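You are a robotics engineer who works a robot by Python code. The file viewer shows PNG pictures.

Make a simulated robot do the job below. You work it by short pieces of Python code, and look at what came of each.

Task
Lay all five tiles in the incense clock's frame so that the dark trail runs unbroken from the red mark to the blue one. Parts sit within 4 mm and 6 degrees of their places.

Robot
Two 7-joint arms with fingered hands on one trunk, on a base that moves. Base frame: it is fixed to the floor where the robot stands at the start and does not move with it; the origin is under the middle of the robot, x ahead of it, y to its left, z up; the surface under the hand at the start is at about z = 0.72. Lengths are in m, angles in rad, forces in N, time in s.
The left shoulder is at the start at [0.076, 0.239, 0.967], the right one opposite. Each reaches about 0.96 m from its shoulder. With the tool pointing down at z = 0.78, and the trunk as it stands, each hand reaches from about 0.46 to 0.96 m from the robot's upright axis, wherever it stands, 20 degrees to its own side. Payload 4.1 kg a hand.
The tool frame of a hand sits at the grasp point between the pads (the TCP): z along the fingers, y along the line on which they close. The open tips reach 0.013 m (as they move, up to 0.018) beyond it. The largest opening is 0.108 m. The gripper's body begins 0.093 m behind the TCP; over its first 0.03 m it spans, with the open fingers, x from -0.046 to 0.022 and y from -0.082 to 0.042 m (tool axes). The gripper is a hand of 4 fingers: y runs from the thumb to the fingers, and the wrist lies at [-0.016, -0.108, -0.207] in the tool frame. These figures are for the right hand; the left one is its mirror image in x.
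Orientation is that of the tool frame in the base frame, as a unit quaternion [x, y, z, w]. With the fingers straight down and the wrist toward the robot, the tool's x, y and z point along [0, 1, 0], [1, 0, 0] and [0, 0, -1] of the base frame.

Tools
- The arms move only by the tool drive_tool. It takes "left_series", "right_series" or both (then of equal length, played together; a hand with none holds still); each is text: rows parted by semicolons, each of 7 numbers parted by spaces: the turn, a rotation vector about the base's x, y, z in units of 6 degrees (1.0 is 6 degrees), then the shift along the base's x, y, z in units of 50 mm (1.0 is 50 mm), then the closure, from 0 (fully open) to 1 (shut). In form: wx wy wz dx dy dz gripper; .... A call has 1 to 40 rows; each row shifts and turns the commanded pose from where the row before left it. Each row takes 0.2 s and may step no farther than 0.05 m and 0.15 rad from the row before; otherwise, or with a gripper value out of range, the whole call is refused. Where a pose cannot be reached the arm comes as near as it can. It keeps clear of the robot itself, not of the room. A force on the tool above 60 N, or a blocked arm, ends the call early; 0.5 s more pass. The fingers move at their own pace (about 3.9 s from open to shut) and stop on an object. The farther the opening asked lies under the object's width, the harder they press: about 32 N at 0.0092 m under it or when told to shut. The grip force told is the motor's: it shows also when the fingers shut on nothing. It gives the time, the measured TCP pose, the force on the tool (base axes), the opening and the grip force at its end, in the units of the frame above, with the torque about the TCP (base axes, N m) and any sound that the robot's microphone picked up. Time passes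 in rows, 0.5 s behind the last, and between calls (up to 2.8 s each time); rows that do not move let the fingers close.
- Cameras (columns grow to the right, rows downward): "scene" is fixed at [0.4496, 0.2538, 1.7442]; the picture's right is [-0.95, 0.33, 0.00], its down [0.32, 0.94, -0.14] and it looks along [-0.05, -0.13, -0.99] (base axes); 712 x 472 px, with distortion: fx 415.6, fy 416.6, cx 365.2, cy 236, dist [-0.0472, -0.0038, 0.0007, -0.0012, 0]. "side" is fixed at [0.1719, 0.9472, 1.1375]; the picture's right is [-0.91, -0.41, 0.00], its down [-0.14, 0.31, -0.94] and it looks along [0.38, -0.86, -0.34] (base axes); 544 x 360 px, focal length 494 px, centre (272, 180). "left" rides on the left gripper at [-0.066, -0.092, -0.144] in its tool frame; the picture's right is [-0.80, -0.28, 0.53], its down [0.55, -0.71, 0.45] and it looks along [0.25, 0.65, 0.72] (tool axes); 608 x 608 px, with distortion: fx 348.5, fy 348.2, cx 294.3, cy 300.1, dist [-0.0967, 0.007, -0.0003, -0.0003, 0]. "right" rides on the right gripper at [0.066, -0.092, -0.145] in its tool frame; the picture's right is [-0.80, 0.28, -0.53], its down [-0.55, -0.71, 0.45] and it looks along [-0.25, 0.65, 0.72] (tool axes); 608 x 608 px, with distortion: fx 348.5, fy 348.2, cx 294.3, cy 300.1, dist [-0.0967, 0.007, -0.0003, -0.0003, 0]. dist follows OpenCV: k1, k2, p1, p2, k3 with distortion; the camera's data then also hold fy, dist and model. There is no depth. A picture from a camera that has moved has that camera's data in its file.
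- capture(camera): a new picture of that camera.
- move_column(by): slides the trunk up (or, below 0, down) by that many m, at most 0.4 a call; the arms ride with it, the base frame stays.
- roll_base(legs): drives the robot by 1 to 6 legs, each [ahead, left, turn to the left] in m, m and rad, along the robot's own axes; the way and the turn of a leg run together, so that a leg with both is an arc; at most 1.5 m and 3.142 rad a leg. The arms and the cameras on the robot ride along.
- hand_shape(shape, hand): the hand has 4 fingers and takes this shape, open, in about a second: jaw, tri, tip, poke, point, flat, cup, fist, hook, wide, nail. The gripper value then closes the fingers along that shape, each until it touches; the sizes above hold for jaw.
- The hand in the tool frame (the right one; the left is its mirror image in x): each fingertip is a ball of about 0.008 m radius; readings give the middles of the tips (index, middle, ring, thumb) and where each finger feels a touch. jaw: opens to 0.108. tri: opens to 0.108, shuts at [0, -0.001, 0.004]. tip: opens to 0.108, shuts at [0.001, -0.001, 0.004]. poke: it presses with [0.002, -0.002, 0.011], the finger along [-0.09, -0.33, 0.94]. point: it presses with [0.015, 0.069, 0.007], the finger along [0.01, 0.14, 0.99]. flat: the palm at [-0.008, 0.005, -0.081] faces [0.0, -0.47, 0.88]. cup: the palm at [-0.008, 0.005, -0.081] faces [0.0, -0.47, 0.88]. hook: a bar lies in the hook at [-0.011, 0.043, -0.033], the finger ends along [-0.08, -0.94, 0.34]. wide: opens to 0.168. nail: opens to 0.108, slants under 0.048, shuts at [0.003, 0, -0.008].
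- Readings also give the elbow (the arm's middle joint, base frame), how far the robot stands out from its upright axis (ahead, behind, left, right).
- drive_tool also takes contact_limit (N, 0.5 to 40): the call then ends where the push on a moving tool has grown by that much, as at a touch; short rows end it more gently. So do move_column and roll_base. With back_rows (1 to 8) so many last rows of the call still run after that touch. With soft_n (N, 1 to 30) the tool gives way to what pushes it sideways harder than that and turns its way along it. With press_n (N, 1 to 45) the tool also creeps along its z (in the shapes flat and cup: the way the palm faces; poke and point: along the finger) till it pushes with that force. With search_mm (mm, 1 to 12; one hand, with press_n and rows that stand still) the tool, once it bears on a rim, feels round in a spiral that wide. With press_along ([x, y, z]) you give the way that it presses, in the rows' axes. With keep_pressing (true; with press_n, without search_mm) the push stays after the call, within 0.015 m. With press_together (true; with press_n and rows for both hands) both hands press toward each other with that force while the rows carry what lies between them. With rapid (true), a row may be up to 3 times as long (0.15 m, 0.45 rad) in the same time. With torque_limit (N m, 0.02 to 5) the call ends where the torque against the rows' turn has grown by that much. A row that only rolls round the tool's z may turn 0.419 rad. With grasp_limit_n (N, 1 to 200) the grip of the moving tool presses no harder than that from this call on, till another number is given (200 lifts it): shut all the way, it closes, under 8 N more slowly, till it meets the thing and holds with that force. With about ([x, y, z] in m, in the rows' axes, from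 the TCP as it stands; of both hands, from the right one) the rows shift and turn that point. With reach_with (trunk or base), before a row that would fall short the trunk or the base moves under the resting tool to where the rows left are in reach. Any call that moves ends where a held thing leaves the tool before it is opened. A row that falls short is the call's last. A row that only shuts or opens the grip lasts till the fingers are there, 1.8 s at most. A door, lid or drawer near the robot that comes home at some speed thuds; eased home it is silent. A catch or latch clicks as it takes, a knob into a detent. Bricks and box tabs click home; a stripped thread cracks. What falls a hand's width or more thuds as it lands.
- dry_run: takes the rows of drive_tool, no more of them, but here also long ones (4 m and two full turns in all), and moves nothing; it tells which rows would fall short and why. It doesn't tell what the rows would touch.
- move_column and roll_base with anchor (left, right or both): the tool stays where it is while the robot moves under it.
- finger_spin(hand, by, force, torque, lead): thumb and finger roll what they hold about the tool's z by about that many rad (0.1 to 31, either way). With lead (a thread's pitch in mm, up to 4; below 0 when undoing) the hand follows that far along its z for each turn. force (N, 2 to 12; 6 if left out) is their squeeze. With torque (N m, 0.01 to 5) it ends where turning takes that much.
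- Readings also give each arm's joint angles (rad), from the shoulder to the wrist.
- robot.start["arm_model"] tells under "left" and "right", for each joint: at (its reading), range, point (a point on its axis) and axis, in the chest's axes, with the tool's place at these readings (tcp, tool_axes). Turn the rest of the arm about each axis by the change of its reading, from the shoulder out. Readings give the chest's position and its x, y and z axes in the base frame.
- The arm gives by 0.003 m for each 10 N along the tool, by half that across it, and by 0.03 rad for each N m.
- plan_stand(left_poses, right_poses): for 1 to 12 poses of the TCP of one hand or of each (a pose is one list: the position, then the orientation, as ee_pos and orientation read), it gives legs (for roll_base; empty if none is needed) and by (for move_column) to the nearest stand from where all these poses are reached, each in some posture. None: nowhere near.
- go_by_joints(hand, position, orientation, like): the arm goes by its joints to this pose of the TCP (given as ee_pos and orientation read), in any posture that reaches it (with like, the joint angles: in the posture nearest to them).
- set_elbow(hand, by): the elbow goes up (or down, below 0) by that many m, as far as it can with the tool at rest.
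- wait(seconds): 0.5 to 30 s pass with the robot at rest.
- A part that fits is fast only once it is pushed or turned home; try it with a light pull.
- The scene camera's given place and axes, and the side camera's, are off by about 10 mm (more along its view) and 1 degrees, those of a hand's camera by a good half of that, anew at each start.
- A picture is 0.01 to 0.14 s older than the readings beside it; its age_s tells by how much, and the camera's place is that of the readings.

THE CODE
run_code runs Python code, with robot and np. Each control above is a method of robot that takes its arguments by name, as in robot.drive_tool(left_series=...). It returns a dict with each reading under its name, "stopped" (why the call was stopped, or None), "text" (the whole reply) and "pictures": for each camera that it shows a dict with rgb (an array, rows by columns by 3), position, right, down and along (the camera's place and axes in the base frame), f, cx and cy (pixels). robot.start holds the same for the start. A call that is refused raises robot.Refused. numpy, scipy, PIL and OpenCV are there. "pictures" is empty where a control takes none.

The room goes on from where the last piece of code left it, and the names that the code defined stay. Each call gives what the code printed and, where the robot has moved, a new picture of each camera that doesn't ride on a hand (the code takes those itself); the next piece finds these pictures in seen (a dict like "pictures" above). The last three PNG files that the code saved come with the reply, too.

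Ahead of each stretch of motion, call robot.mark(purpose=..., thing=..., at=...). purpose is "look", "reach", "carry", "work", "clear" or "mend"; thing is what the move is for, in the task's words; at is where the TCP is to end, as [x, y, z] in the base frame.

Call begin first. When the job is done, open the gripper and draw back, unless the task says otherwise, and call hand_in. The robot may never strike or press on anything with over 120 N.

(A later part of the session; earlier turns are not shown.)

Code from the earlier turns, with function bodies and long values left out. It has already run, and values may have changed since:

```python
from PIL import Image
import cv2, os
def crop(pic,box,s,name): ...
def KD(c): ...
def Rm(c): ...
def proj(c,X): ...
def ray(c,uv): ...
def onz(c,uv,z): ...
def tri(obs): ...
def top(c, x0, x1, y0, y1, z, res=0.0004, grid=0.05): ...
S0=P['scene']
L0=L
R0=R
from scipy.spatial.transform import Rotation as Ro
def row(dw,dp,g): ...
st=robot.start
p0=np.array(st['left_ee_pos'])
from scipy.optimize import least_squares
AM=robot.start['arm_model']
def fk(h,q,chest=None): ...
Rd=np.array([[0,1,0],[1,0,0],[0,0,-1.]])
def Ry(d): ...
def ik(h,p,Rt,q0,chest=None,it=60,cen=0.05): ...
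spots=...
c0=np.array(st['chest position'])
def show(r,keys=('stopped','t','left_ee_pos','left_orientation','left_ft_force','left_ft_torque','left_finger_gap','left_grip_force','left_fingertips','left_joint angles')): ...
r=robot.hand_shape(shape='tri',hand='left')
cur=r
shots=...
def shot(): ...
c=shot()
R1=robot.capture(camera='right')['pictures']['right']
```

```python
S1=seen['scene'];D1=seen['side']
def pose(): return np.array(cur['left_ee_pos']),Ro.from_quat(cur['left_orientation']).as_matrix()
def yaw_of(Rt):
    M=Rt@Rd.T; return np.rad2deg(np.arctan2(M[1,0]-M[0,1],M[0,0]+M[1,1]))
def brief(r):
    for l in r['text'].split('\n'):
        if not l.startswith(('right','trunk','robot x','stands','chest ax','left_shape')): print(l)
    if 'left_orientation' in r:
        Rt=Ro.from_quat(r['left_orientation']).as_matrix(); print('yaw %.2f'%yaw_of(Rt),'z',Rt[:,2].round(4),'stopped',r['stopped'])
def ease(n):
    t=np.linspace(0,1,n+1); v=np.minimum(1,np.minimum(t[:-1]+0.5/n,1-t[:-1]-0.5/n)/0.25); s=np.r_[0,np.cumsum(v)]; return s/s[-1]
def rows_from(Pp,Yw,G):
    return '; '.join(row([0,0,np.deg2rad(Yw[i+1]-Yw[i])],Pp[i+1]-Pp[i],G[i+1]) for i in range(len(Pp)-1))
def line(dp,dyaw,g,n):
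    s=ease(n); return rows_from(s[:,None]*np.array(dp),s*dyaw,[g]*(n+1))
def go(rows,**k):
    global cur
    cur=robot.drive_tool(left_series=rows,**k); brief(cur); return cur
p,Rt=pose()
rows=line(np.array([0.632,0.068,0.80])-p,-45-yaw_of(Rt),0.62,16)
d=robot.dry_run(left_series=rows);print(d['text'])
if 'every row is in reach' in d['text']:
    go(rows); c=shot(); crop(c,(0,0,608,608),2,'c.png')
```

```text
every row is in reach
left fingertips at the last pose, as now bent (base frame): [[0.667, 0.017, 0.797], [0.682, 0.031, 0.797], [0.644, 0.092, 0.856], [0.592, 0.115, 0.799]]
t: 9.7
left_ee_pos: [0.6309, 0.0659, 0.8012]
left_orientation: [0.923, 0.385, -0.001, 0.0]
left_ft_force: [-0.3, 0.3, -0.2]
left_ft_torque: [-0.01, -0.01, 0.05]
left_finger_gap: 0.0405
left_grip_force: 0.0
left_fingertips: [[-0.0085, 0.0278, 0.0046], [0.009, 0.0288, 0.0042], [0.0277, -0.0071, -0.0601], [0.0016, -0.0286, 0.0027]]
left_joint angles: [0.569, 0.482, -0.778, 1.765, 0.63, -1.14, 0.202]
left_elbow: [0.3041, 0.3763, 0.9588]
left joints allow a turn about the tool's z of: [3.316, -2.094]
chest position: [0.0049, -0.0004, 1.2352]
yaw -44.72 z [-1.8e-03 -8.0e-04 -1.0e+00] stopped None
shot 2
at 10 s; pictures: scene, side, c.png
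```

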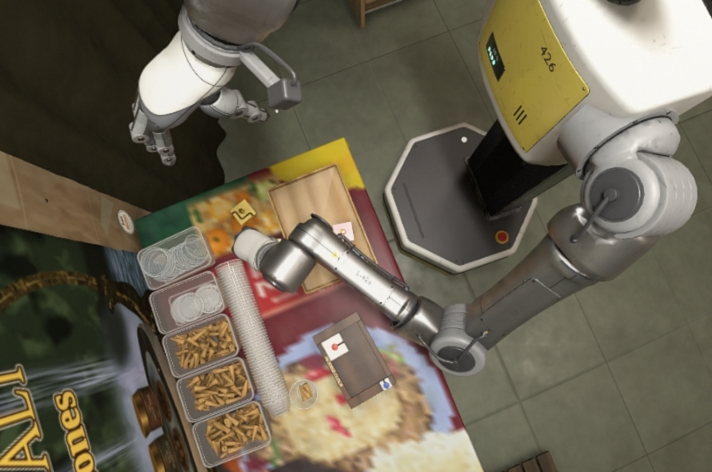

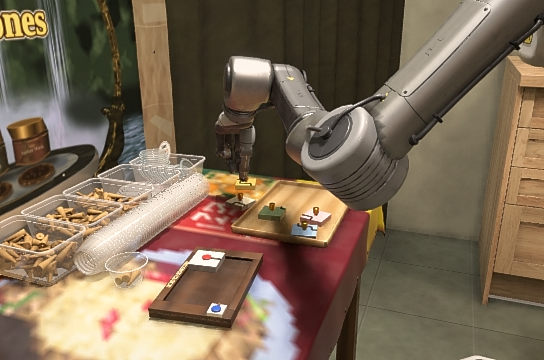

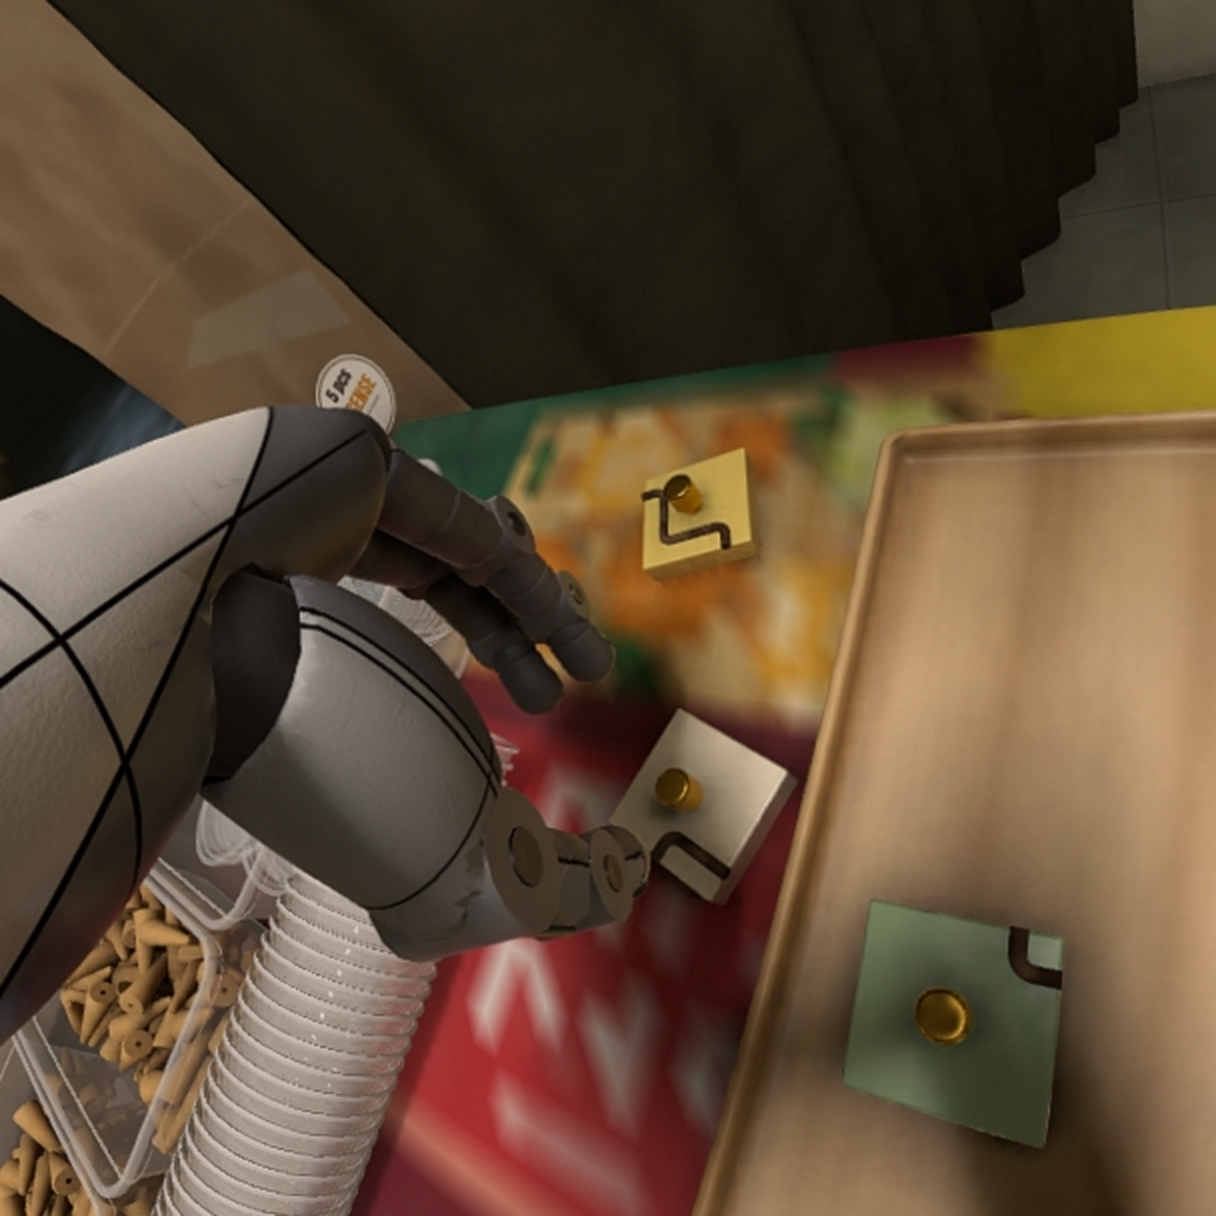

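```python
def zoom(c,box,s,pts=None,gamma=1.0,lines=None):
    x0,y0,x1,y1=box
    im=c['rgb'][y0:y1,x0:x1]
    im=(255*(im/255.)**gamma).astype(np.uint8)
    im=cv2.resize(im,None,fx=s,fy=s,interpolation=cv2.INTER_CUBIC)
    f=lambda u:(int(round((u[0]-x0+0.5)*s-0.5)),int(round((u[1]-y0+0.5)*s-0.5)))
    for x in range((x0//10+1)*10,x1,10):
        a=f((x,y0))[0];cv2.line(im,(a,0),(a,8),(0,255,255));cv2.putText(im,str(x),(a-12,20),0,0.35,(0,255,255))
    for y in range((y0//10+1)*10,y1,10):
        a=f((x0,y))[1];cv2.line(im,(0,a),(8,a),(0,255,255));cv2.putText(im,str(y),(10,a+4),0,0.35,(0,255,255))
    if lines is not None:
        for ln in lines:
            for a,b in zip(ln[:-1],ln[1:]): cv2.line(im,f(a),f(b),(0,255,0),1,cv2.LINE_AA)
    if pts is not None:
        for u in pts: cv2.circle(im,f(u),2,(255,0,0),-1)
    return im
def tipcirc(c,sh):
    Rt=Ro.from_quat(sh['q']).as_matrix(); out=[]
    for t in sh['tips'][[0,1,3]]:
        X=sh['pos']+Rt@t; d=X-c['position'];d/=np.linalg.norm(d);a=np.cross(d,[0,0,1.]);a/=np.linalg.norm(a);b=np.cross(d,a)
        th=np.linspace(0,2*np.pi,40);out.append(proj(c,X+0.008*(np.cos(th)[:,None]*a+np.sin(th)[:,None]*b)))
    return out
sh=shots[2]
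Image.fromarray(zoom(sh['pic'],(230,290,410,470),6,gamma=0.6,lines=tipcirc(sh['pic'],sh))).save('a.png')
sh=shots[1]
Image.fromarray(np.hstack([zoom(sh['pic'],(220,240,310,330),6,gamma=0.6,lines=tipcirc(sh['pic'],sh)),zoom(sh['pic'],(270,460,360,550),6,gamma=0.6,lines=tipcirc(sh['pic'],sh))])).save('b.png')
for sh in shots:
    Rt=Ro.from_quat(sh['q']).as_matrix();print(Rt.T@(sh['pic']['position']-sh['pos']),(Rm(sh['pic'])@Rt).round(4).tolist())
```

```text
[-0.06893803 -0.09060294 -0.14490588] [[-0.7976, -0.2821, 0.5331], [0.5484, -0.7072, 0.4462], [0.2511, 0.6482, 0.7188]]
[-0.06723606 -0.09060535 -0.14421069] [[-0.7982, -0.2825, 0.5321], [0.5479, -0.7077, 0.4461], [0.2505, 0.6476, 0.7196]]
[-0.06614417 -0.09151517 -0.14590775] [[-0.7974, -0.2856, 0.5317], [0.5505, -0.7052, 0.4468], [0.2473, 0.649, 0.7195]]
at 10 s; pictures: a.png, b.png
```

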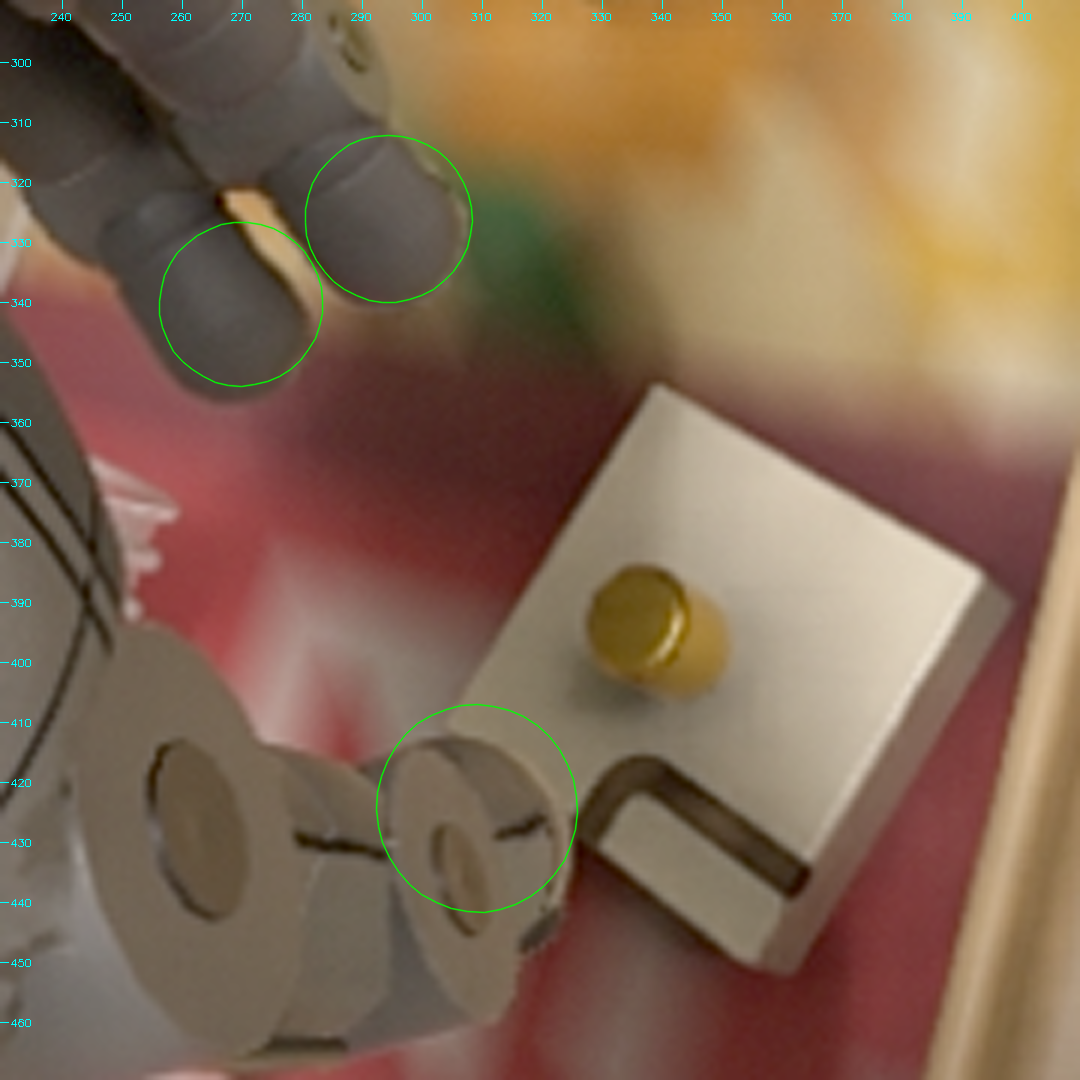

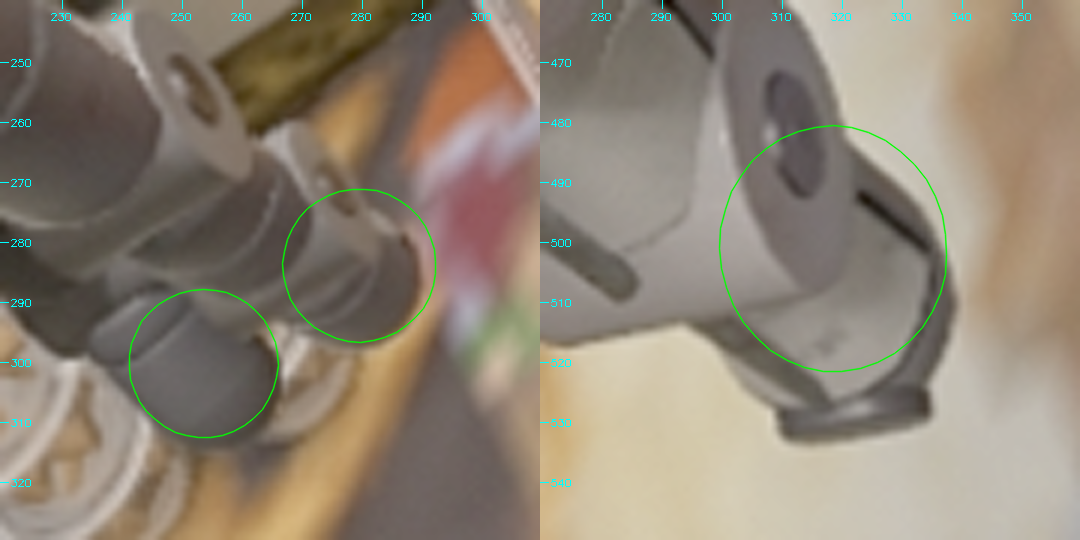

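```python
from scipy.ndimage import map_coordinates, gaussian_filter1d
def und(c,uv):
    K,D=KD(c); return cv2.undistortPointsIter(np.array(uv,float).reshape(-1,1,2),K,D,None,None,(3,100,1e-10)).reshape(-1,2)
def dis(c,xy):
    K,D=KD(c); return cv2.projectPoints(np.c_[xy,np.ones(len(xy))],np.zeros(3),np.zeros(3),K,D)[0].reshape(-1,2)
def edge(c,a,b,w=2.0,t0=0.1,t1=0.9,pol=0,thr=4,ridge=False):
    """refine the picture edge a-b; returns two normalised end points, inlier share, rms"""
    im=c['rgb'].astype(float); A,B=und(c,[a,b]); n=max(8,int(np.linalg.norm(np.array(a)-b)*(t1-t0)))
    ts=np.linspace(t0,t1,n); uv=dis(c,A+ts[:,None]*(B-A)); d=np.array(b,float)-a; d/=np.linalg.norm(d); nn=np.array([-d[1],d[0]])
    o=np.arange(-w-2,w+2.01,0.1); G=uv[:,None,:]+o[None,:,None]*nn
    V=np.stack([map_coordinates(im[...,k],[G[...,1],G[...,0]],order=1,mode='nearest') for k in range(3)],-1)
    V=gaussian_filter1d(V,0.8,axis=0)
    dV=gaussian_filter1d(V,6,axis=1,order=1)*10; M=np.linalg.norm(dV,axis=2)
    if pol: M=M*(np.sign(dV.sum(2))==pol)
    if ridge: M=gaussian_filter1d(V.sum(2)-V.sum(2).mean(),7,axis=1,order=2,truncate=6)*100
    M[:,np.abs(o)>w]=0; j=M.argmax(1); ok=(M.max(1)>thr)&(np.abs(o[j])<w-0.05)
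    if ok.sum()<5: return None
    q=und(c,uv+o[j][:,None]*nn); dd=(B-A)/np.linalg.norm(B-A); n2=np.array([-dd[1],dd[0]])
    x=(q-A)@dd*c['f']; y=(q-A)@n2*c['f']; best=None; idx=np.where(ok)[0]; rs=np.random.RandomState(0)
    for _ in range(150):
        i,k=rs.choice(idx,2,replace=False)
        if abs(x[i]-x[k])<3: continue
        m=(y[k]-y[i])/(x[k]-x[i]); inl=ok&(np.abs(y-y[i]-m*(x-x[i]))<0.35)
        if best is None or inl.sum()>best.sum(): best=inl
    if best is None or best.sum()<5: return None
    pf=np.polyfit(x[best],y[best],1); xe=np.percentile(x[best],[8,92])
    E=A+(xe[:,None]*dd+np.polyval(pf,xe)[:,None]*n2)/c['f']
    return E,best.mean(),np.std(y[best]-np.polyval(pf,x[best]))
views={'S':(S1,'scene'),'D':(D1,'side'),'R0':(R0,'right'),'R1':(R1,'right'),'L1':(shots[1]['pic'],'left'),'L2':(shots[2]['pic'],'left')}
# parameters: value, prior sigma
PR={}
def addp(n,v,s): PR[n]=[np.atleast_1d(np.array(v,float)),np.atleast_1d(np.array(v,float)).copy(),np.ones(np.size(v))*s]
for n,(a,b) in dict(scene=(0.012,0.017),side=(0.012,0.017),left=(0.005,0.009),right=(0.005,0.009)).items(): addp(n,np.zeros(6),np.r_[[a]*3,[b]*3]); addp('bias_'+n,0.1,0.2)
def addview(n,c,cam):
    views[n]=(c,cam); addp('v'+n,np.zeros(6),np.r_[[0.0012]*3,[0.002]*3])
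for n in ['R0','R1','L1','L2']: addview(n,*views[n])
addp('s',0.047,0.005);addp('zt',0.73,0.008);addp('ztray',0.734,0.01);addp('th',0.01,0.005);addp('kh',0.015,0.005)
T0=dict(cream=(0.63,0.066,-13),green=(0.545,0.098,7.6),blue=(0.452,0.158,14.8),pink=(0.454,0.085,-8),yellow=(0.673,-0.045,21.7))
for n,v in T0.items(): addp(n,v,np.array([0.05,0.05,20]))
addp('frame',(0.522,0.378,11),np.array([0.05,0.05,20]));addp('fo',(0.061,0.094),0.01);addp('fi',(0.049,0.073),0.01);addp('zr',0.734,0.01);addp('zs',0.739,0.01);addp('stile',(0.024,-0.048,0.048),0.005)
SQ=np.array([[1,1],[1,-1],[-1,-1],[-1,1.]]) # TL TR BR BL in the top view
def rect(x,y,a,hx,hy,z,ox=0,oy=0):
    a=np.deg2rad(a);M=np.array([[np.cos(a),-np.sin(a)],[np.sin(a),np.cos(a)]]);return np.c_[(SQ*[hx,hy]+[ox,oy])@M.T+[x,y],np.full(4,z)]
def val(): return {k:v[0] for k,v in PR.items()}
def model(n,V):
    s=V['s'][0]/2
    if n=='fo': return rect(*V['frame'],*V['fo'],V['zr'][0])
    if n=='fi': return rect(*V['frame'],*V['fi'],V['zr'][0])
    if n=='stile': return rect(*V['frame'],V['stile'][2]/2,V['stile'][2]/2,V['zs'][0],*V['stile'][:2])
    b=n.split('.')[0]
    z=V['zp'][0] if b.endswith('P') else V['zt'][0] if b in('cream','yellow') else V['ztray'][0]
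    if n.endswith('.bot'): z=z-V['th'][0]
    if n.endswith('.knob'): return np.array([[*V[b][:2],z+V['kh'][0]]])
    return rect(*V[b],s,s,z)
def campose(vn,V):
    c,cam=views[vn];d=V[cam]+V.get('v'+vn,0)
    if '_R' not in c: c['_R']=Rm(c)
    M=c['_R']
    return c['position']+M.T@d[:3],cv2.Rodrigues(d[3:])[0]@M
def fixed(vn):
    p,M=campose(vn,val());c=dict(views[vn][0]);c.update(position=p,right=M[0],down=M[1],along=M[2]);return c
EO=[];PO=[];TO=[]
def addquad(vn,n,cs,sides=(0,1,2,3),w=2.0,sig=0.25,rng={},verbose=True,**k):
    c=views[vn][0];cs=np.array(cs,float);msg=[]
    for i in sides:
        EO[:]=[e for e in EO if e[:3]!=(vn,n,i)]
        r=edge(c,cs[i],cs[(i+1)%4],w,*rng.get(i,(0.1,0.9)),**k)
        if r is None or r[1]<0.35: msg.append('%d:none'%i);continue
        EO.append((vn,n,i,r[0],sig));msg.append('%d:%.2f'%(i,r[1]))
    if verbose: print(vn,n,msg)
Mt=np.array([[-0.7978,-0.2834,0.5323],[0.5489,-0.7067,0.4464],[0.2496,0.6483,0.7193]]);u_,s_,v_=np.linalg.svd(Mt);Mt=u_@v_;ct=np.array([-0.066,-0.0918,-0.1445])
def resid(V,lab=False):
    out=[];labs=[];cp={vn:campose(vn,V) for vn in views};mc={}
    for vn,n,i,E,sig in EO:
        if n not in mc: mc[n]=model(n,V)
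        p,M=cp[vn];q=(mc[n][[i,(i+1)%4]]-p)@M.T;q=q[:,:2]/q[:,2:];d=q[1]-q[0];d/=np.hypot(*d)
        e=(E-q[0])@np.array([d[1],-d[0]])*views[vn][0]['f']
        if n not in('fo','fi'): e=e-V['bias_'+views[vn][1]][0]
        out.append(e/sig);labs.append((vn,n,i,e))
    for vn,n,i,xy,sig in PO:
        p,M=cp[vn];q=M@(model(n,V)[i]-p);e=(xy-q[:2]/q[2])*views[vn][0]['f'];out.append(e/sig);labs.append((vn,n,'p%d'%i,e))
    d=V['left'];M=cv2.Rodrigues(d[3:])[0]@Mt;p=ct+Mt.T@d[:3]
    for t,xy,sig in TO:
        q=M@(t-p);e=(xy-q[:2]/q[2])*348.5;out.append(e/sig);labs.append(('tip','',0,e))
    if lab: return labs
    return np.concatenate(out)
def solve(free=None,thr=0.6,pr=True):
    ks=list(PR) if free is None else free
    def un(x):
        V=val();i=0
        for k in ks: m=len(PR[k][0]);V[k]=PR[k][1]+x[i:i+m]*PR[k][2];i+=m
        return V
    x0=np.concatenate([(PR[k][0]-PR[k][1])/PR[k][2] for k in ks])
    def f(x):
        r=resid(un(x)); r=np.sign(r)*np.sqrt(2*4*(np.sqrt(1+r*r/4)-1)); return np.r_[r,x]
    s=least_squares(f,x0,diff_step=None,method='lm',max_nfev=12*len(x0))
    V=un(s.x);sd=np.sqrt(np.diag(np.linalg.inv(s.jac.T@s.jac)));i=0
    for k in ks:
        m=len(PR[k][0]);PR[k][0]=V[k]
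        if pr: print(k,V[k].round(4),'+-',(sd[i:i+m]*PR[k][2]).round(4))
        i+=m
    print('cost',s.cost,len(s.fun))
    for l in resid(V,True):
        if np.abs(l[3]).max()>thr: print('  res',l[:3],l[3].round(2))
np.set_printoptions(suppress=True,linewidth=160)
def fromtop(c,px,x1,y1,res): px=np.array(px,float);return proj(c,np.c_[x1-px[:,1]*res,y1-px[:,0]*res,np.full(len(px),0.735)])
for n,px in dict(cream=[(925,183),(1015,207),(992,298),(899,275)],green=[(841,377),(935,366),(946,459),(852,470)],blue=[(718,566),(805,543),(830,635),(742,658)],pink=[(880,543),(973,557),(960,651),(866,637)],fo=[(121,368),(491,298),(536,535),(167,606)],stile=[(358,347),(452,328),(470,425),(376,443)]).items():
    addquad('S',n,fromtop(S0,px,0.75,0.55,0.0005),w=1.5)
addquad('S','yellow',proj(S0,rect(0.670,-0.040,21.7,0.0235,0.0235,0.735)),w=1.8)
for n,px in dict(cream=[(432,222),(545,248),(517,364),(404,335)],green=[(331,464),(443,449),(461,565),(347,580)],pink=[(383,672),(496,688),(480,802),(366,786)],yellow=[(677,155),(785,112),(828,218),(718,263)]).items():
    addquad('R0',n,fromtop(R0,px,0.75,0.25,0.0004),w=1.5,sides=(0,1) if n=='yellow' else (0,1,2,3))
addquad('L1','fo',fromtop(L0,[(144,292),(765,170),(843,566),(222,686)],0.65,0.52,0.0003),sides=(0,1,3),w=1.8)
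addquad('L1','stile',fromtop(L0,[(545,246),(704,213),(735,372),(576,404)],0.65,0.52,0.0003),w=1.8)
addquad('L2','cream',[(303,411),(339,353),(393.5,385.5),(355,450)],rng={0:(0.15,0.9),3:(0.05,0.35)},w=1.8)
h2=lambda a:(np.array(a,float)+0.5)/2-0.5
addquad('L2','green',h2([(843,1083),(872,899),(1064,937),(1045,1147)]))
addquad('L2','yellow',h2([(643,570),(643,481),(745,448),(751,541)]))
c2=views['L2'][0]
PO.append(('L2','cream.knob',0,und(c2,[(336.1,392.7)])[0],0.4))
PO.append(('L2','cream.bot',2,und(c2,[(399,390)])[0],0.5))
PO.append(('L2','cream.bot',3,und(c2,[(362,452)])[0],0.5))
for k,i,uv in [(2,0,(293.3,326.6)),(2,1,(267.8,343.0)),(1,0,(277.7,285)),(1,1,(254,302))]: TO.append((shots[k]['tips'][i],und(c2,[uv])[0],1.5))
solve()
def overlay(vn,box,s,names,gamma=0.8):
    c=fixed(vn);V=val();ln=[];pts=[]
    for n in names:
        Q=model(n,V)
        if len(Q)==1: pts+=list(proj(c,Q));continue
        ln.append(proj(c,np.vstack([np.linspace(Q[i],Q[(i+1)%4],8) for i in range(4)])))
    for e in EO:
        if e[0]==vn: pts+=list(dis(c,e[3]))
    return zoom(c,box,s,pts=pts,lines=ln,gamma=gamma)
Image.fromarray(overlay('D',(140,165,345,335),6,list(T0)+['fo','fi','stile']+[k+'.knob' for k in T0])).save('a.png')
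Image.fromarray(overlay('R1',(0,380,220,545),5,list(T0))).save('b.png')
Image.fromarray(overlay('L1',(375,270,585,460),5,['fo','fi','stile'])).save('c.png')
```

```text
S cream ['0:1.00', '1:1.00', '2:1.00', '3:1.00']
S green ['0:1.00', '1:0.93', '2:0.87', '3:1.00']
S blue ['0:1.00', '1:0.87', '2:0.93', '3:1.00']
S pink ['0:0.87', '1:1.00', '2:1.00', '3:1.00']
S fo ['0:0.55', '1:0.95', '2:0.75', '3:0.80']
S stile ['0:1.00', '1:1.00', '2:0.94', '3:1.00']
S yellow ['0:0.93', '1:0.93', '2:1.00', '3:0.93']
R0 cream ['0:1.00', '1:1.00', '2:0.91', '3:1.00']
R0 green ['0:1.00', '1:0.84', '2:0.85', '3:1.00']
R0 pink ['0:0.87', '1:1.00', '2:1.00', '3:0.87']
R0 yellow ['0:0.84', '1:1.00']
L1 fo ['0:0.56', '1:0.74', '3:0.88']
L1 stile ['0:1.00', '1:1.00', '2:0.94', '3:1.00']
L2 cream ['0:1.00', '1:1.00', '2:0.85', '3:1.00']
L2 green ['0:0.89', '1:0.77', '2:0.86', '3:0.64']
L2 yellow ['0:0.83', '1:0.79', '2:1.00', '3:0.89']
scene [-0.0064 -0.0066  0.0055 -0.0026  0.0008  0.0027] +- [0.0078 0.0084 0.0043 0.0083 0.0078 0.0041]
bias_scene [0.0188] +- [0.055]
side [0. 0. 0. 0. 0. 0.] +- [0.012 0.012 0.012 0.017 0.017 0.017]
bias_side [0.1] +- [0.2]
left [ 0.0016 -0.0009  0.0042 -0.0049  0.0057 -0.0014] +- [0.0009 0.0009 0.0026 0.0039 0.0038 0.004 ]
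bias_left [0.1551] +- [0.1263]
right [ 0.0023 -0.0007  0.0005  0.0039  0.0064 -0.0065] +- [0.0024 0.0025 0.0026 0.0049 0.0047 0.005 ]
bias_right [0.1301] +- [0.1035]
vR0 [ 0.0001 -0.      0.      0.0002  0.0003 -0.0003] +- [0.0012 0.0012 0.0012 0.002  0.002  0.002 ]
vR1 [0. 0. 0. 0. 0. 0.] +- [0.0012 0.0012 0.0012 0.002  0.002  0.002 ]
vL1 [-0.0002  0.0003  0.0001  0.0009  0.      0.0003] +- [0.0012 0.0011 0.0012 0.0019 0.0019 0.0019]
vL2 [ 0.0002 -0.      0.0002 -0.0009  0.0003 -0.0002] +- [0.0011 0.0011 0.0012 0.0019 0.0019 0.0019]
s [0.0462] +- [0.0004]
zt [0.7356] +- [0.0029]
ztray [0.7373] +- [0.003]
th [0.0114] +- [0.0006]
kh [0.0149] +- [0.0005]
cream [  0.6321   0.0614 -13.9327] +- [0.0025 0.0014 0.3045]
green [0.5439 0.0931 7.5051] +- [0.0022 0.0013 0.2713]
blue [ 0.4533  0.1524 15.1588] +- [0.002  0.0013 0.8549]
pink [ 0.4545  0.0796 -8.4774] +- [0.0019 0.0014 0.3175]
yellow [ 0.6737 -0.0491 21.2636] +- [0.0027 0.002  0.3789]
frame [ 0.5245  0.374  10.8996] +- [0.0025 0.0016 0.2733]
fo [0.06   0.0938] +- [0.0005 0.0007]
fi [0.049 0.073] +- [0.01 0.01]
zr [0.7392] +- [0.0045]
zs [0.7415] +- [0.0045]
stile [ 0.0257 -0.049   0.0471] +- [0.0005 0.0005 0.0005]
cost 53.37688435589783 220
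  res ('S', 'green', 2) [ 0.61 -0.75]
  res ('S', 'fo', 1) [ 0.8  -0.03]
  res ('L2', 'green', 0) [ 0.96 -0.03]
  res ('L2', 'green', 2) [-0.11  0.66]
  res ('L2', 'cream.bot', 'p3') [ 0.32 -0.61]
  res ('tip', '', 0) [ 0.65 -1.1 ]
  res ('tip', '', 0) [0.23 0.75]
  res ('tip', '', 0) [-1.93  0.17]
  res ('tip', '', 0) [0.61 0.5 ]
at 10 s; pictures: a.png, b.png, c.png
```

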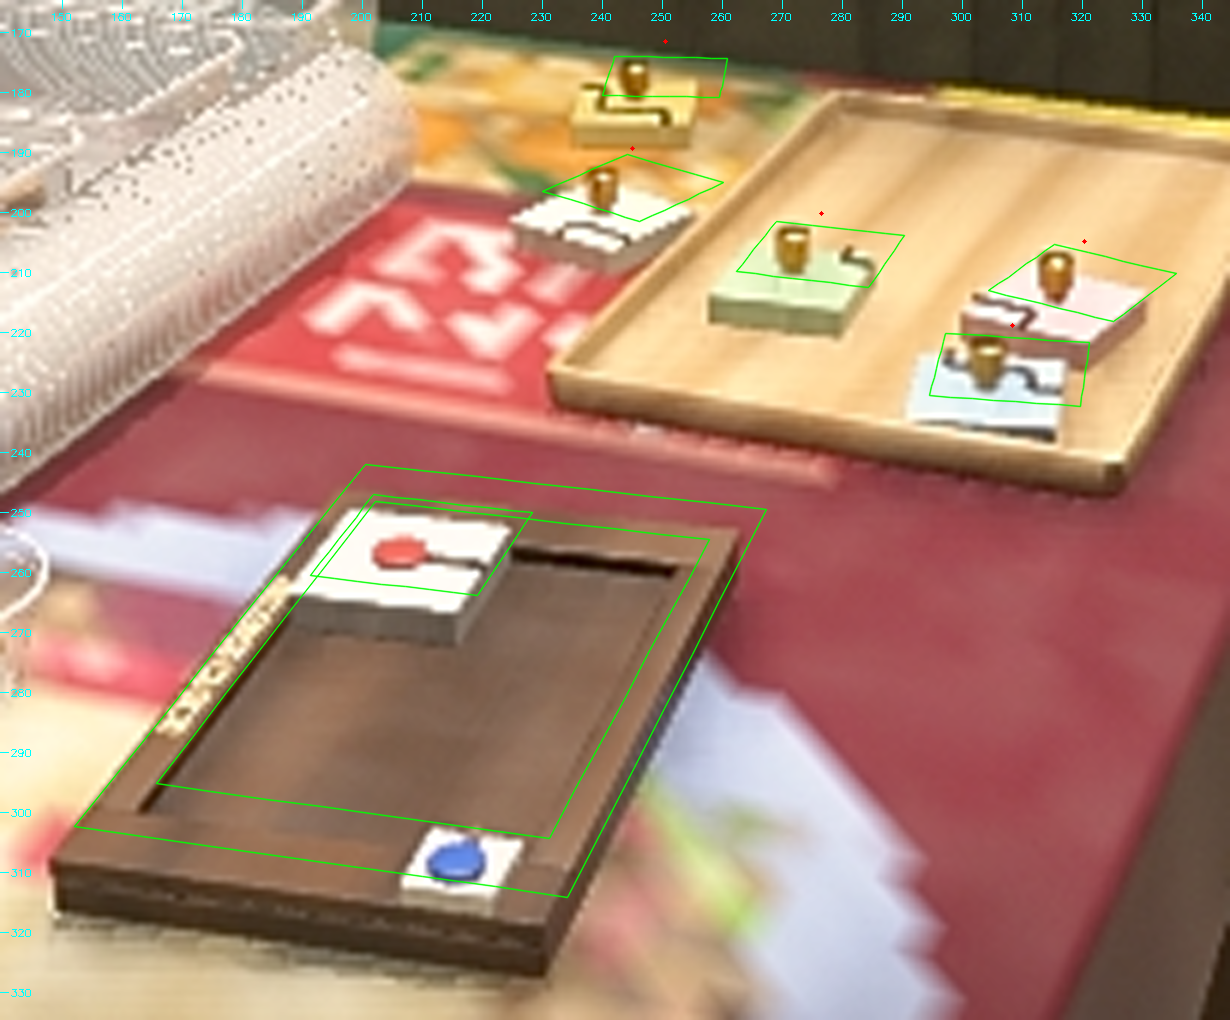

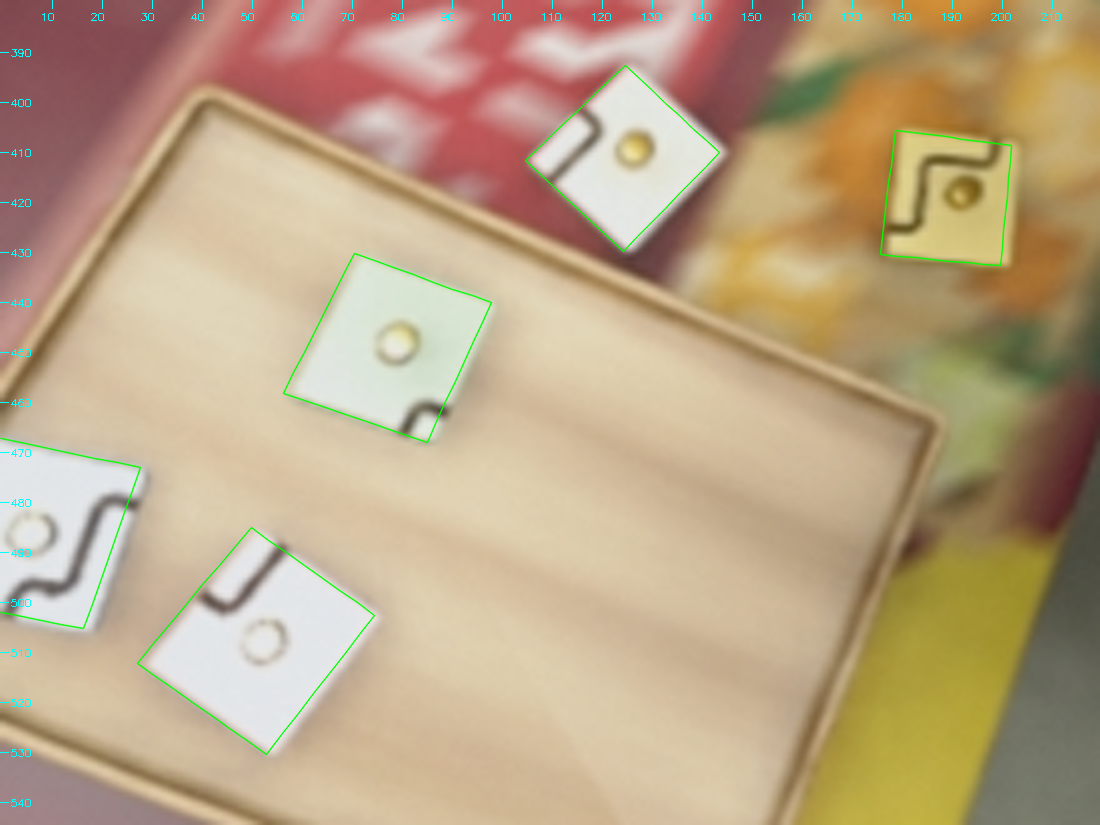

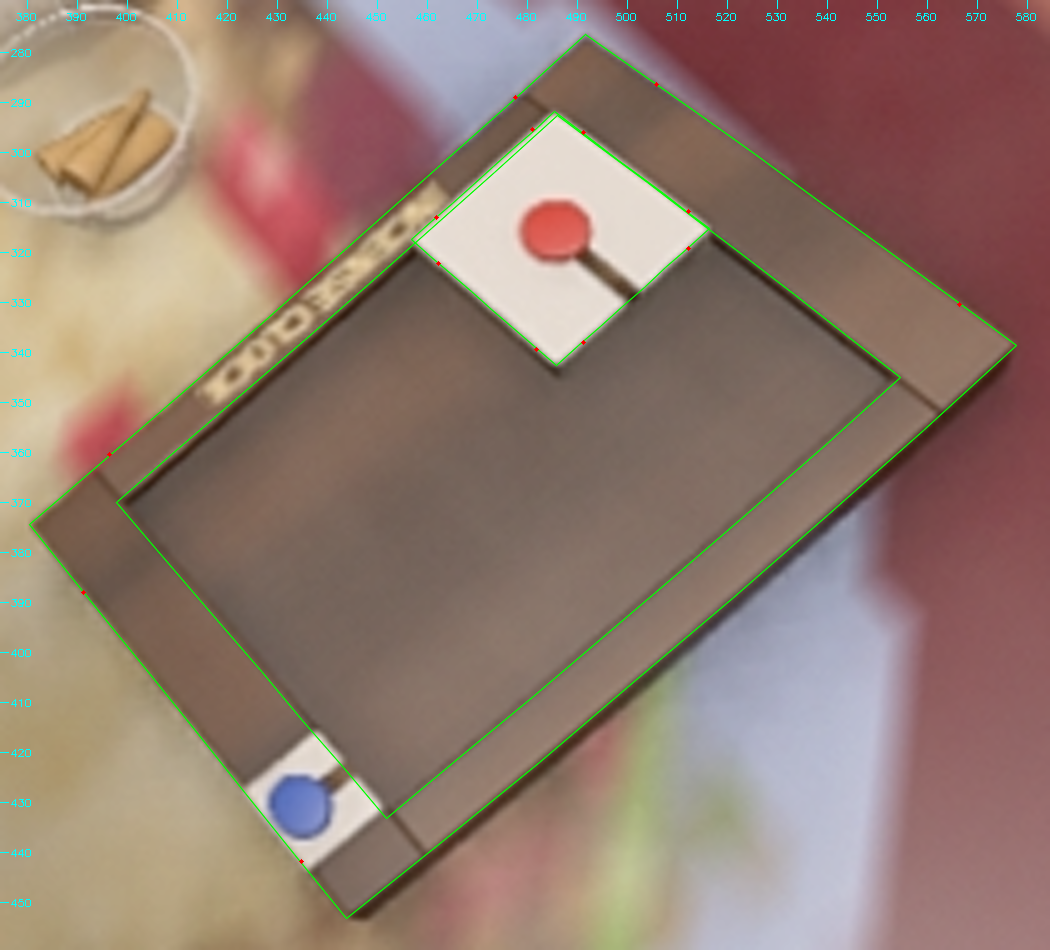

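```python
D2=seen['side'];S2=seen['scene']
def auto(vn,n,**k): addquad(vn,n,proj(fixed(vn),model(n,val())),**k)
for n in ['cream','green','pink','yellow']: auto('R1',n,w=2.2)
auto('R1','blue',w=2.2,sides=(1,))
auto('R1','blue',w=2.2,sides=(0,2),rng={0:(0.35,0.9),2:(0.08,0.4)})
zp=lambda px,x0,y0,s:(np.array(px,float)+0.5)/s-0.5+[x0,y0]
def addpt(vn,n,i,uv,sig=0.5):
    PO[:]=[p for p in PO if p[:3]!=(vn,n,i)];PO.append((vn,n,i,und(views[vn][0],[uv])[0],sig))
for n,i,px in [('fo',0,(50,860)),('fo',3,(547,927)),('fo',2,(740,530)),('stile',3,(459,612)),('stile',2,(511,524)),('stile',1,(351,508)),('stile',0,(288,594)),('cream',0,(511,220)),('cream',2,(694,213)),('green',0,(708,294)),('green',3,(843,310)),('pink',2,(1149,297)),('blue',0,(907,419)),('blue',3,(1058,430)),('cream.knob',0,(603,172)),('green.knob',0,(793,234)),('pink.knob',0,(1057,260)),('yellow.knob',0,(636,66)),('green.bot',0,(709,319)),('green.bot',3,(842,336))]:
    addpt('D',n,i,zp(px,140,165,6),0.6)
solve()
def tipc(c,sh):
    return tipcirc(c,sh)
cD=fixed('D');cD2=dict(cD,rgb=D2['rgb'])
Image.fromarray(zoom(cD2,(205,130,295,225),10,gamma=0.7,lines=tipcirc(cD2,shots[2])+[proj(cD,model('cream',val())[[0,1,2,3,0]])],pts=proj(cD,model('cream.knob',val())))).save('a.png')
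Image.fromarray(zoom(cD,(125,60,285,145),7,gamma=0.7,lines=tipcirc(cD,shots[1]))).save('b.png')
Image.fromarray(overlay('L2',(290,210,550,590),3,['cream','green','yellow','cream.knob','green.knob','yellow.knob'])).save('c.png')
```

```text
R1 cream ['0:1.00', '1:1.00', '2:1.00', '3:1.00']
R1 green ['0:1.00', '1:0.75', '2:0.83', '3:1.00']
R1 pink ['0:0.83', '1:1.00', '2:1.00', '3:0.86']
R1 yellow ['0:0.89', '1:0.84', '2:1.00', '3:0.95']
R1 blue ['1:0.85']
R1 blue ['0:1.00', '2:0.90']
scene [-0.0012 -0.0051  0.006  -0.0044  0.0058  0.004 ] +- [0.0071 0.0073 0.0035 0.0072 0.007  0.0038]
bias_scene [0.0226] +- [0.0511]
side [-0.0012 -0.0022  0.0023 -0.005  -0.0107 -0.0062] +- [0.0048 0.0046 0.0043 0.0043 0.0045 0.0051]
bias_side [0.1] +- [0.2]
left [ 0.0011 -0.0009  0.0043 -0.0048  0.0031  0.0005] +- [0.0009 0.0009 0.0024 0.0036 0.0036 0.0036]
bias_left [0.1573] +- [0.1125]
right [ 0.0025 -0.0008  0.0017  0.0052  0.0084 -0.0079] +- [0.0023 0.0024 0.0025 0.004  0.0037 0.0041]
bias_right [0.0582] +- [0.0714]
vR0 [ 0.0004  0.     -0.0005 -0.0003 -0.0004  0.0008] +- [0.001  0.001  0.001  0.0017 0.0017 0.0017]
vR1 [-0.0003 -0.0001  0.0006  0.0006  0.0008 -0.0011] +- [0.0011 0.0011 0.001  0.0017 0.0017 0.0016]
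vL1 [-0.0005  0.0002 -0.0004  0.001   0.0001  0.0003] +- [0.0011 0.0011 0.0011 0.0019 0.0019 0.0019]
vL2 [ 0.0004  0.0001  0.0007 -0.0009  0.0002 -0.0001] +- [0.0011 0.0011 0.0011 0.0018 0.0019 0.0019]
s [0.0462] +- [0.0003]
zt [0.7343] +- [0.0025]
ztray [0.7368] +- [0.0025]
th [0.0108] +- [0.0006]
kh [0.0151] +- [0.0005]
cream [  0.6325   0.0611 -13.8852] +- [0.0022 0.0013 0.2853]
green [0.544  0.0929 7.5265] +- [0.002  0.0012 0.2527]
blue [ 0.4527  0.1521 15.5401] +- [0.0018 0.0012 0.5016]
pink [ 0.4545  0.0794 -8.5104] +- [0.0018 0.0013 0.2838]
yellow [ 0.6743 -0.0497 21.3439] +- [0.0023 0.0016 0.3434]
frame [ 0.524   0.3734 10.9777] +- [0.0022 0.0014 0.2484]
fo [0.06   0.0939] +- [0.0004 0.0004]
fi [0.049 0.073] +- [0.01 0.01]
zr [0.7398] +- [0.0027]
zs [0.745] +- [0.0027]
stile [ 0.0247 -0.0484  0.0469] +- [0.0004 0.0003 0.0004]
cost 85.00768897679247 298
  res ('S', 'green', 2) [ 0.68 -0.66]
  res ('L2', 'green', 0) [ 0.87 -0.1 ]
  res ('L2', 'green', 2) [-0.13  0.63]
  res ('L2', 'cream.bot', 'p3') [ 0.69 -0.47]
  res ('D', 'stile', 'p2') [ 0.21 -0.78]
  res ('D', 'stile', 'p1') [ 0.16 -0.64]
  res ('D', 'cream', 'p2') [-0.01  1.01]
  res ('D', 'green.bot', 'p0') [-0.02 -0.92]
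  res ('D', 'green.bot', 'p3') [ 0.05 -0.66]
  res ('tip', '', 0) [ 0.58 -1.12]
  res ('tip', '', 0) [0.23 0.76]
  res ('tip', '', 0) [-1.98  0.2 ]
  res ('tip', '', 0) [0.64 0.58]
at 10 s; pictures: a.png, b.png, c.png
```

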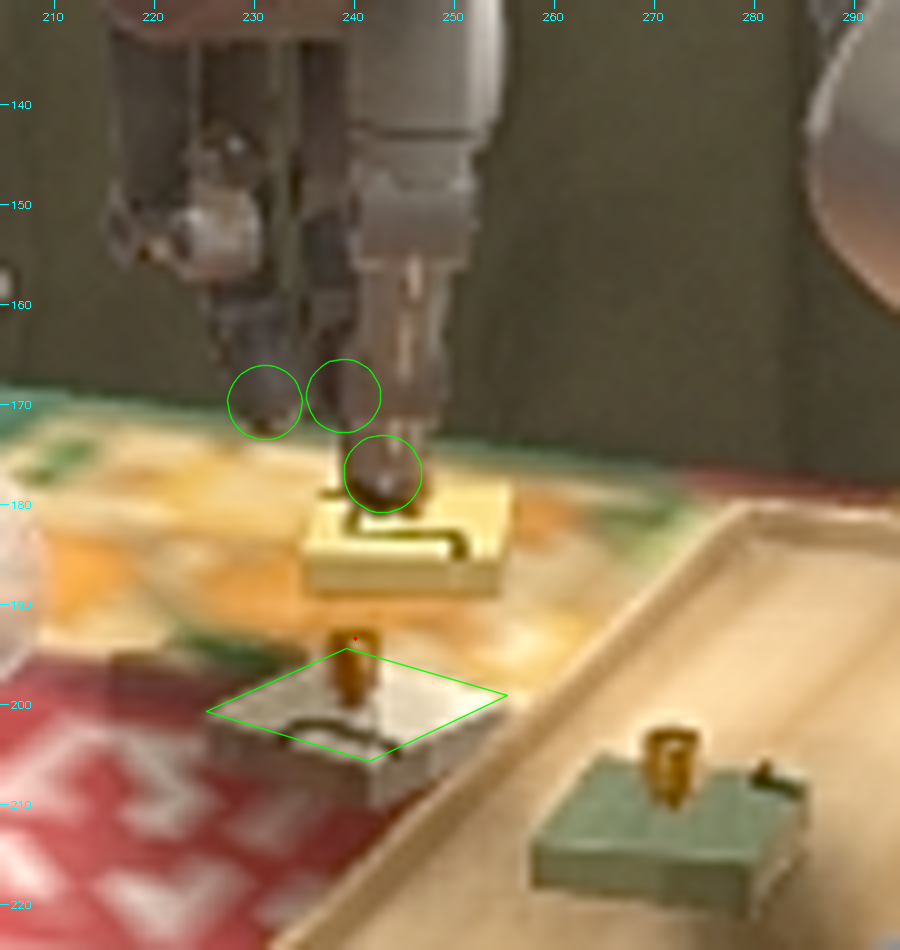

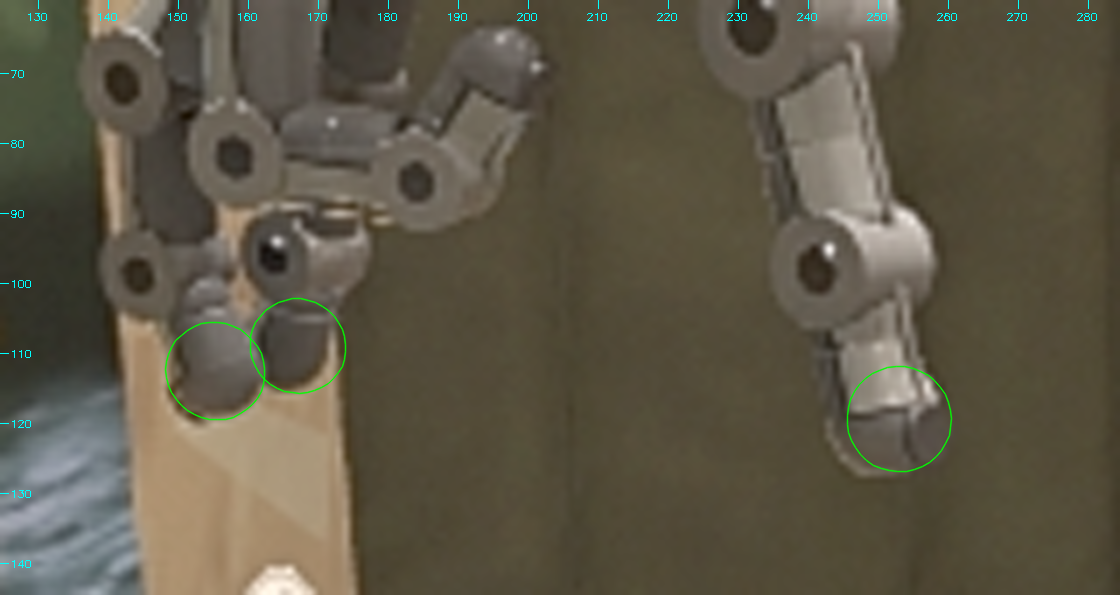

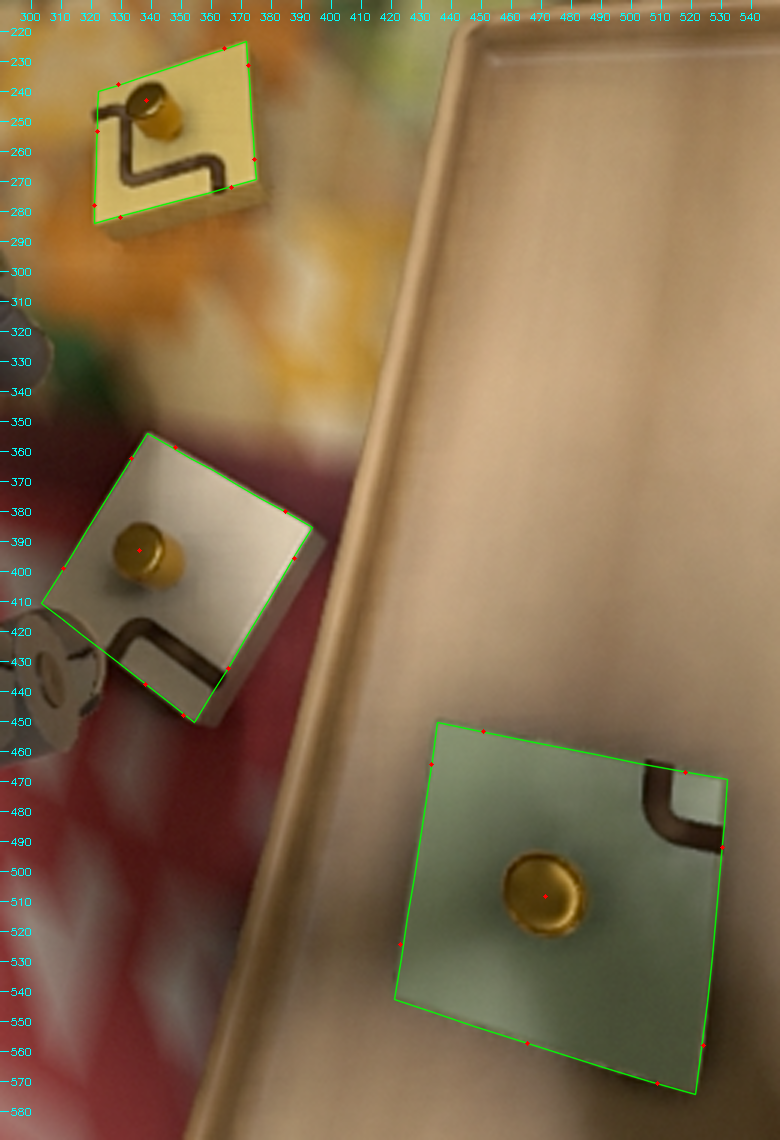

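```python
def tcp_of(vn):
    """TCP pose as the fitted hand camera implies it"""
    V=val();p,M=campose(vn,V);d=V['left'];Mc=cv2.Rodrigues(d[3:])[0]@Mt;pc=ct+Mt.T@d[:3]
    Rt=M.T@Mc;return p-Rt@pc,Rt
pt,Rt=tcp_of('L2');print(pt,yaw_of(Rt),Rt[:,2])
V=val();tgt=np.r_[V['cream'][:2],V['zt'][0]+0.0148]-Rt@[0.0003,0.0015,0]
print(tgt)
robot.mark(purpose='reach',thing='cream tile',at=tgt.tolist())
def descend(dp,g,n=6,dyaw=0):
    s=ease(n);s2=np.minimum(1,s*1.6);Pp=np.c_[s2*dp[0],s2*dp[1],s*dp[2]];return rows_from(Pp,s2*dyaw,[g]*(n+1))
go(descend(tgt-pt,0.70));c=shot();addview('L3',c,'left')
Image.fromarray(overlay('L3',(210,290,390,470),6,['cream','cream.knob'],0.6)).save('a.png')
```

```text
[0.6310424  0.06485482 0.80185053] -44.90199384590651 [-0.00184858 -0.00189685 -0.99999649]
[0.63117802 0.06197692 0.74913836]
t: 11.2
left_ee_pos: [0.6297, 0.0644, 0.7482]
left_orientation: [0.923, 0.385, -0.001, 0.0]
left_ft_force: [-0.5, 0.5, 0.8]
left_ft_torque: [0.02, 0.01, 0.02]
left_finger_gap: 0.0313
left_grip_force: 0.1
left_fingertips: [[-0.0094, 0.0244, 0.0052], [0.009, 0.0239, 0.0043], [0.0269, -0.0081, -0.0597], [0.0022, -0.025, 0.0022]]
left_joint angles: [0.531, 0.44, -0.812, 1.648, 0.592, -1.028, 0.157]
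left_elbow: [0.2922, 0.3644, 0.9435]
left joints allow a turn about the tool's z of: [2.094, -1.745]
chest position: [0.0048, -0.0005, 1.2352]
yaw -44.72 z [-0.0018 -0.0008 -1.    ] stopped None
shot 3
at 11 s; pictures: scene, side, a.png
```

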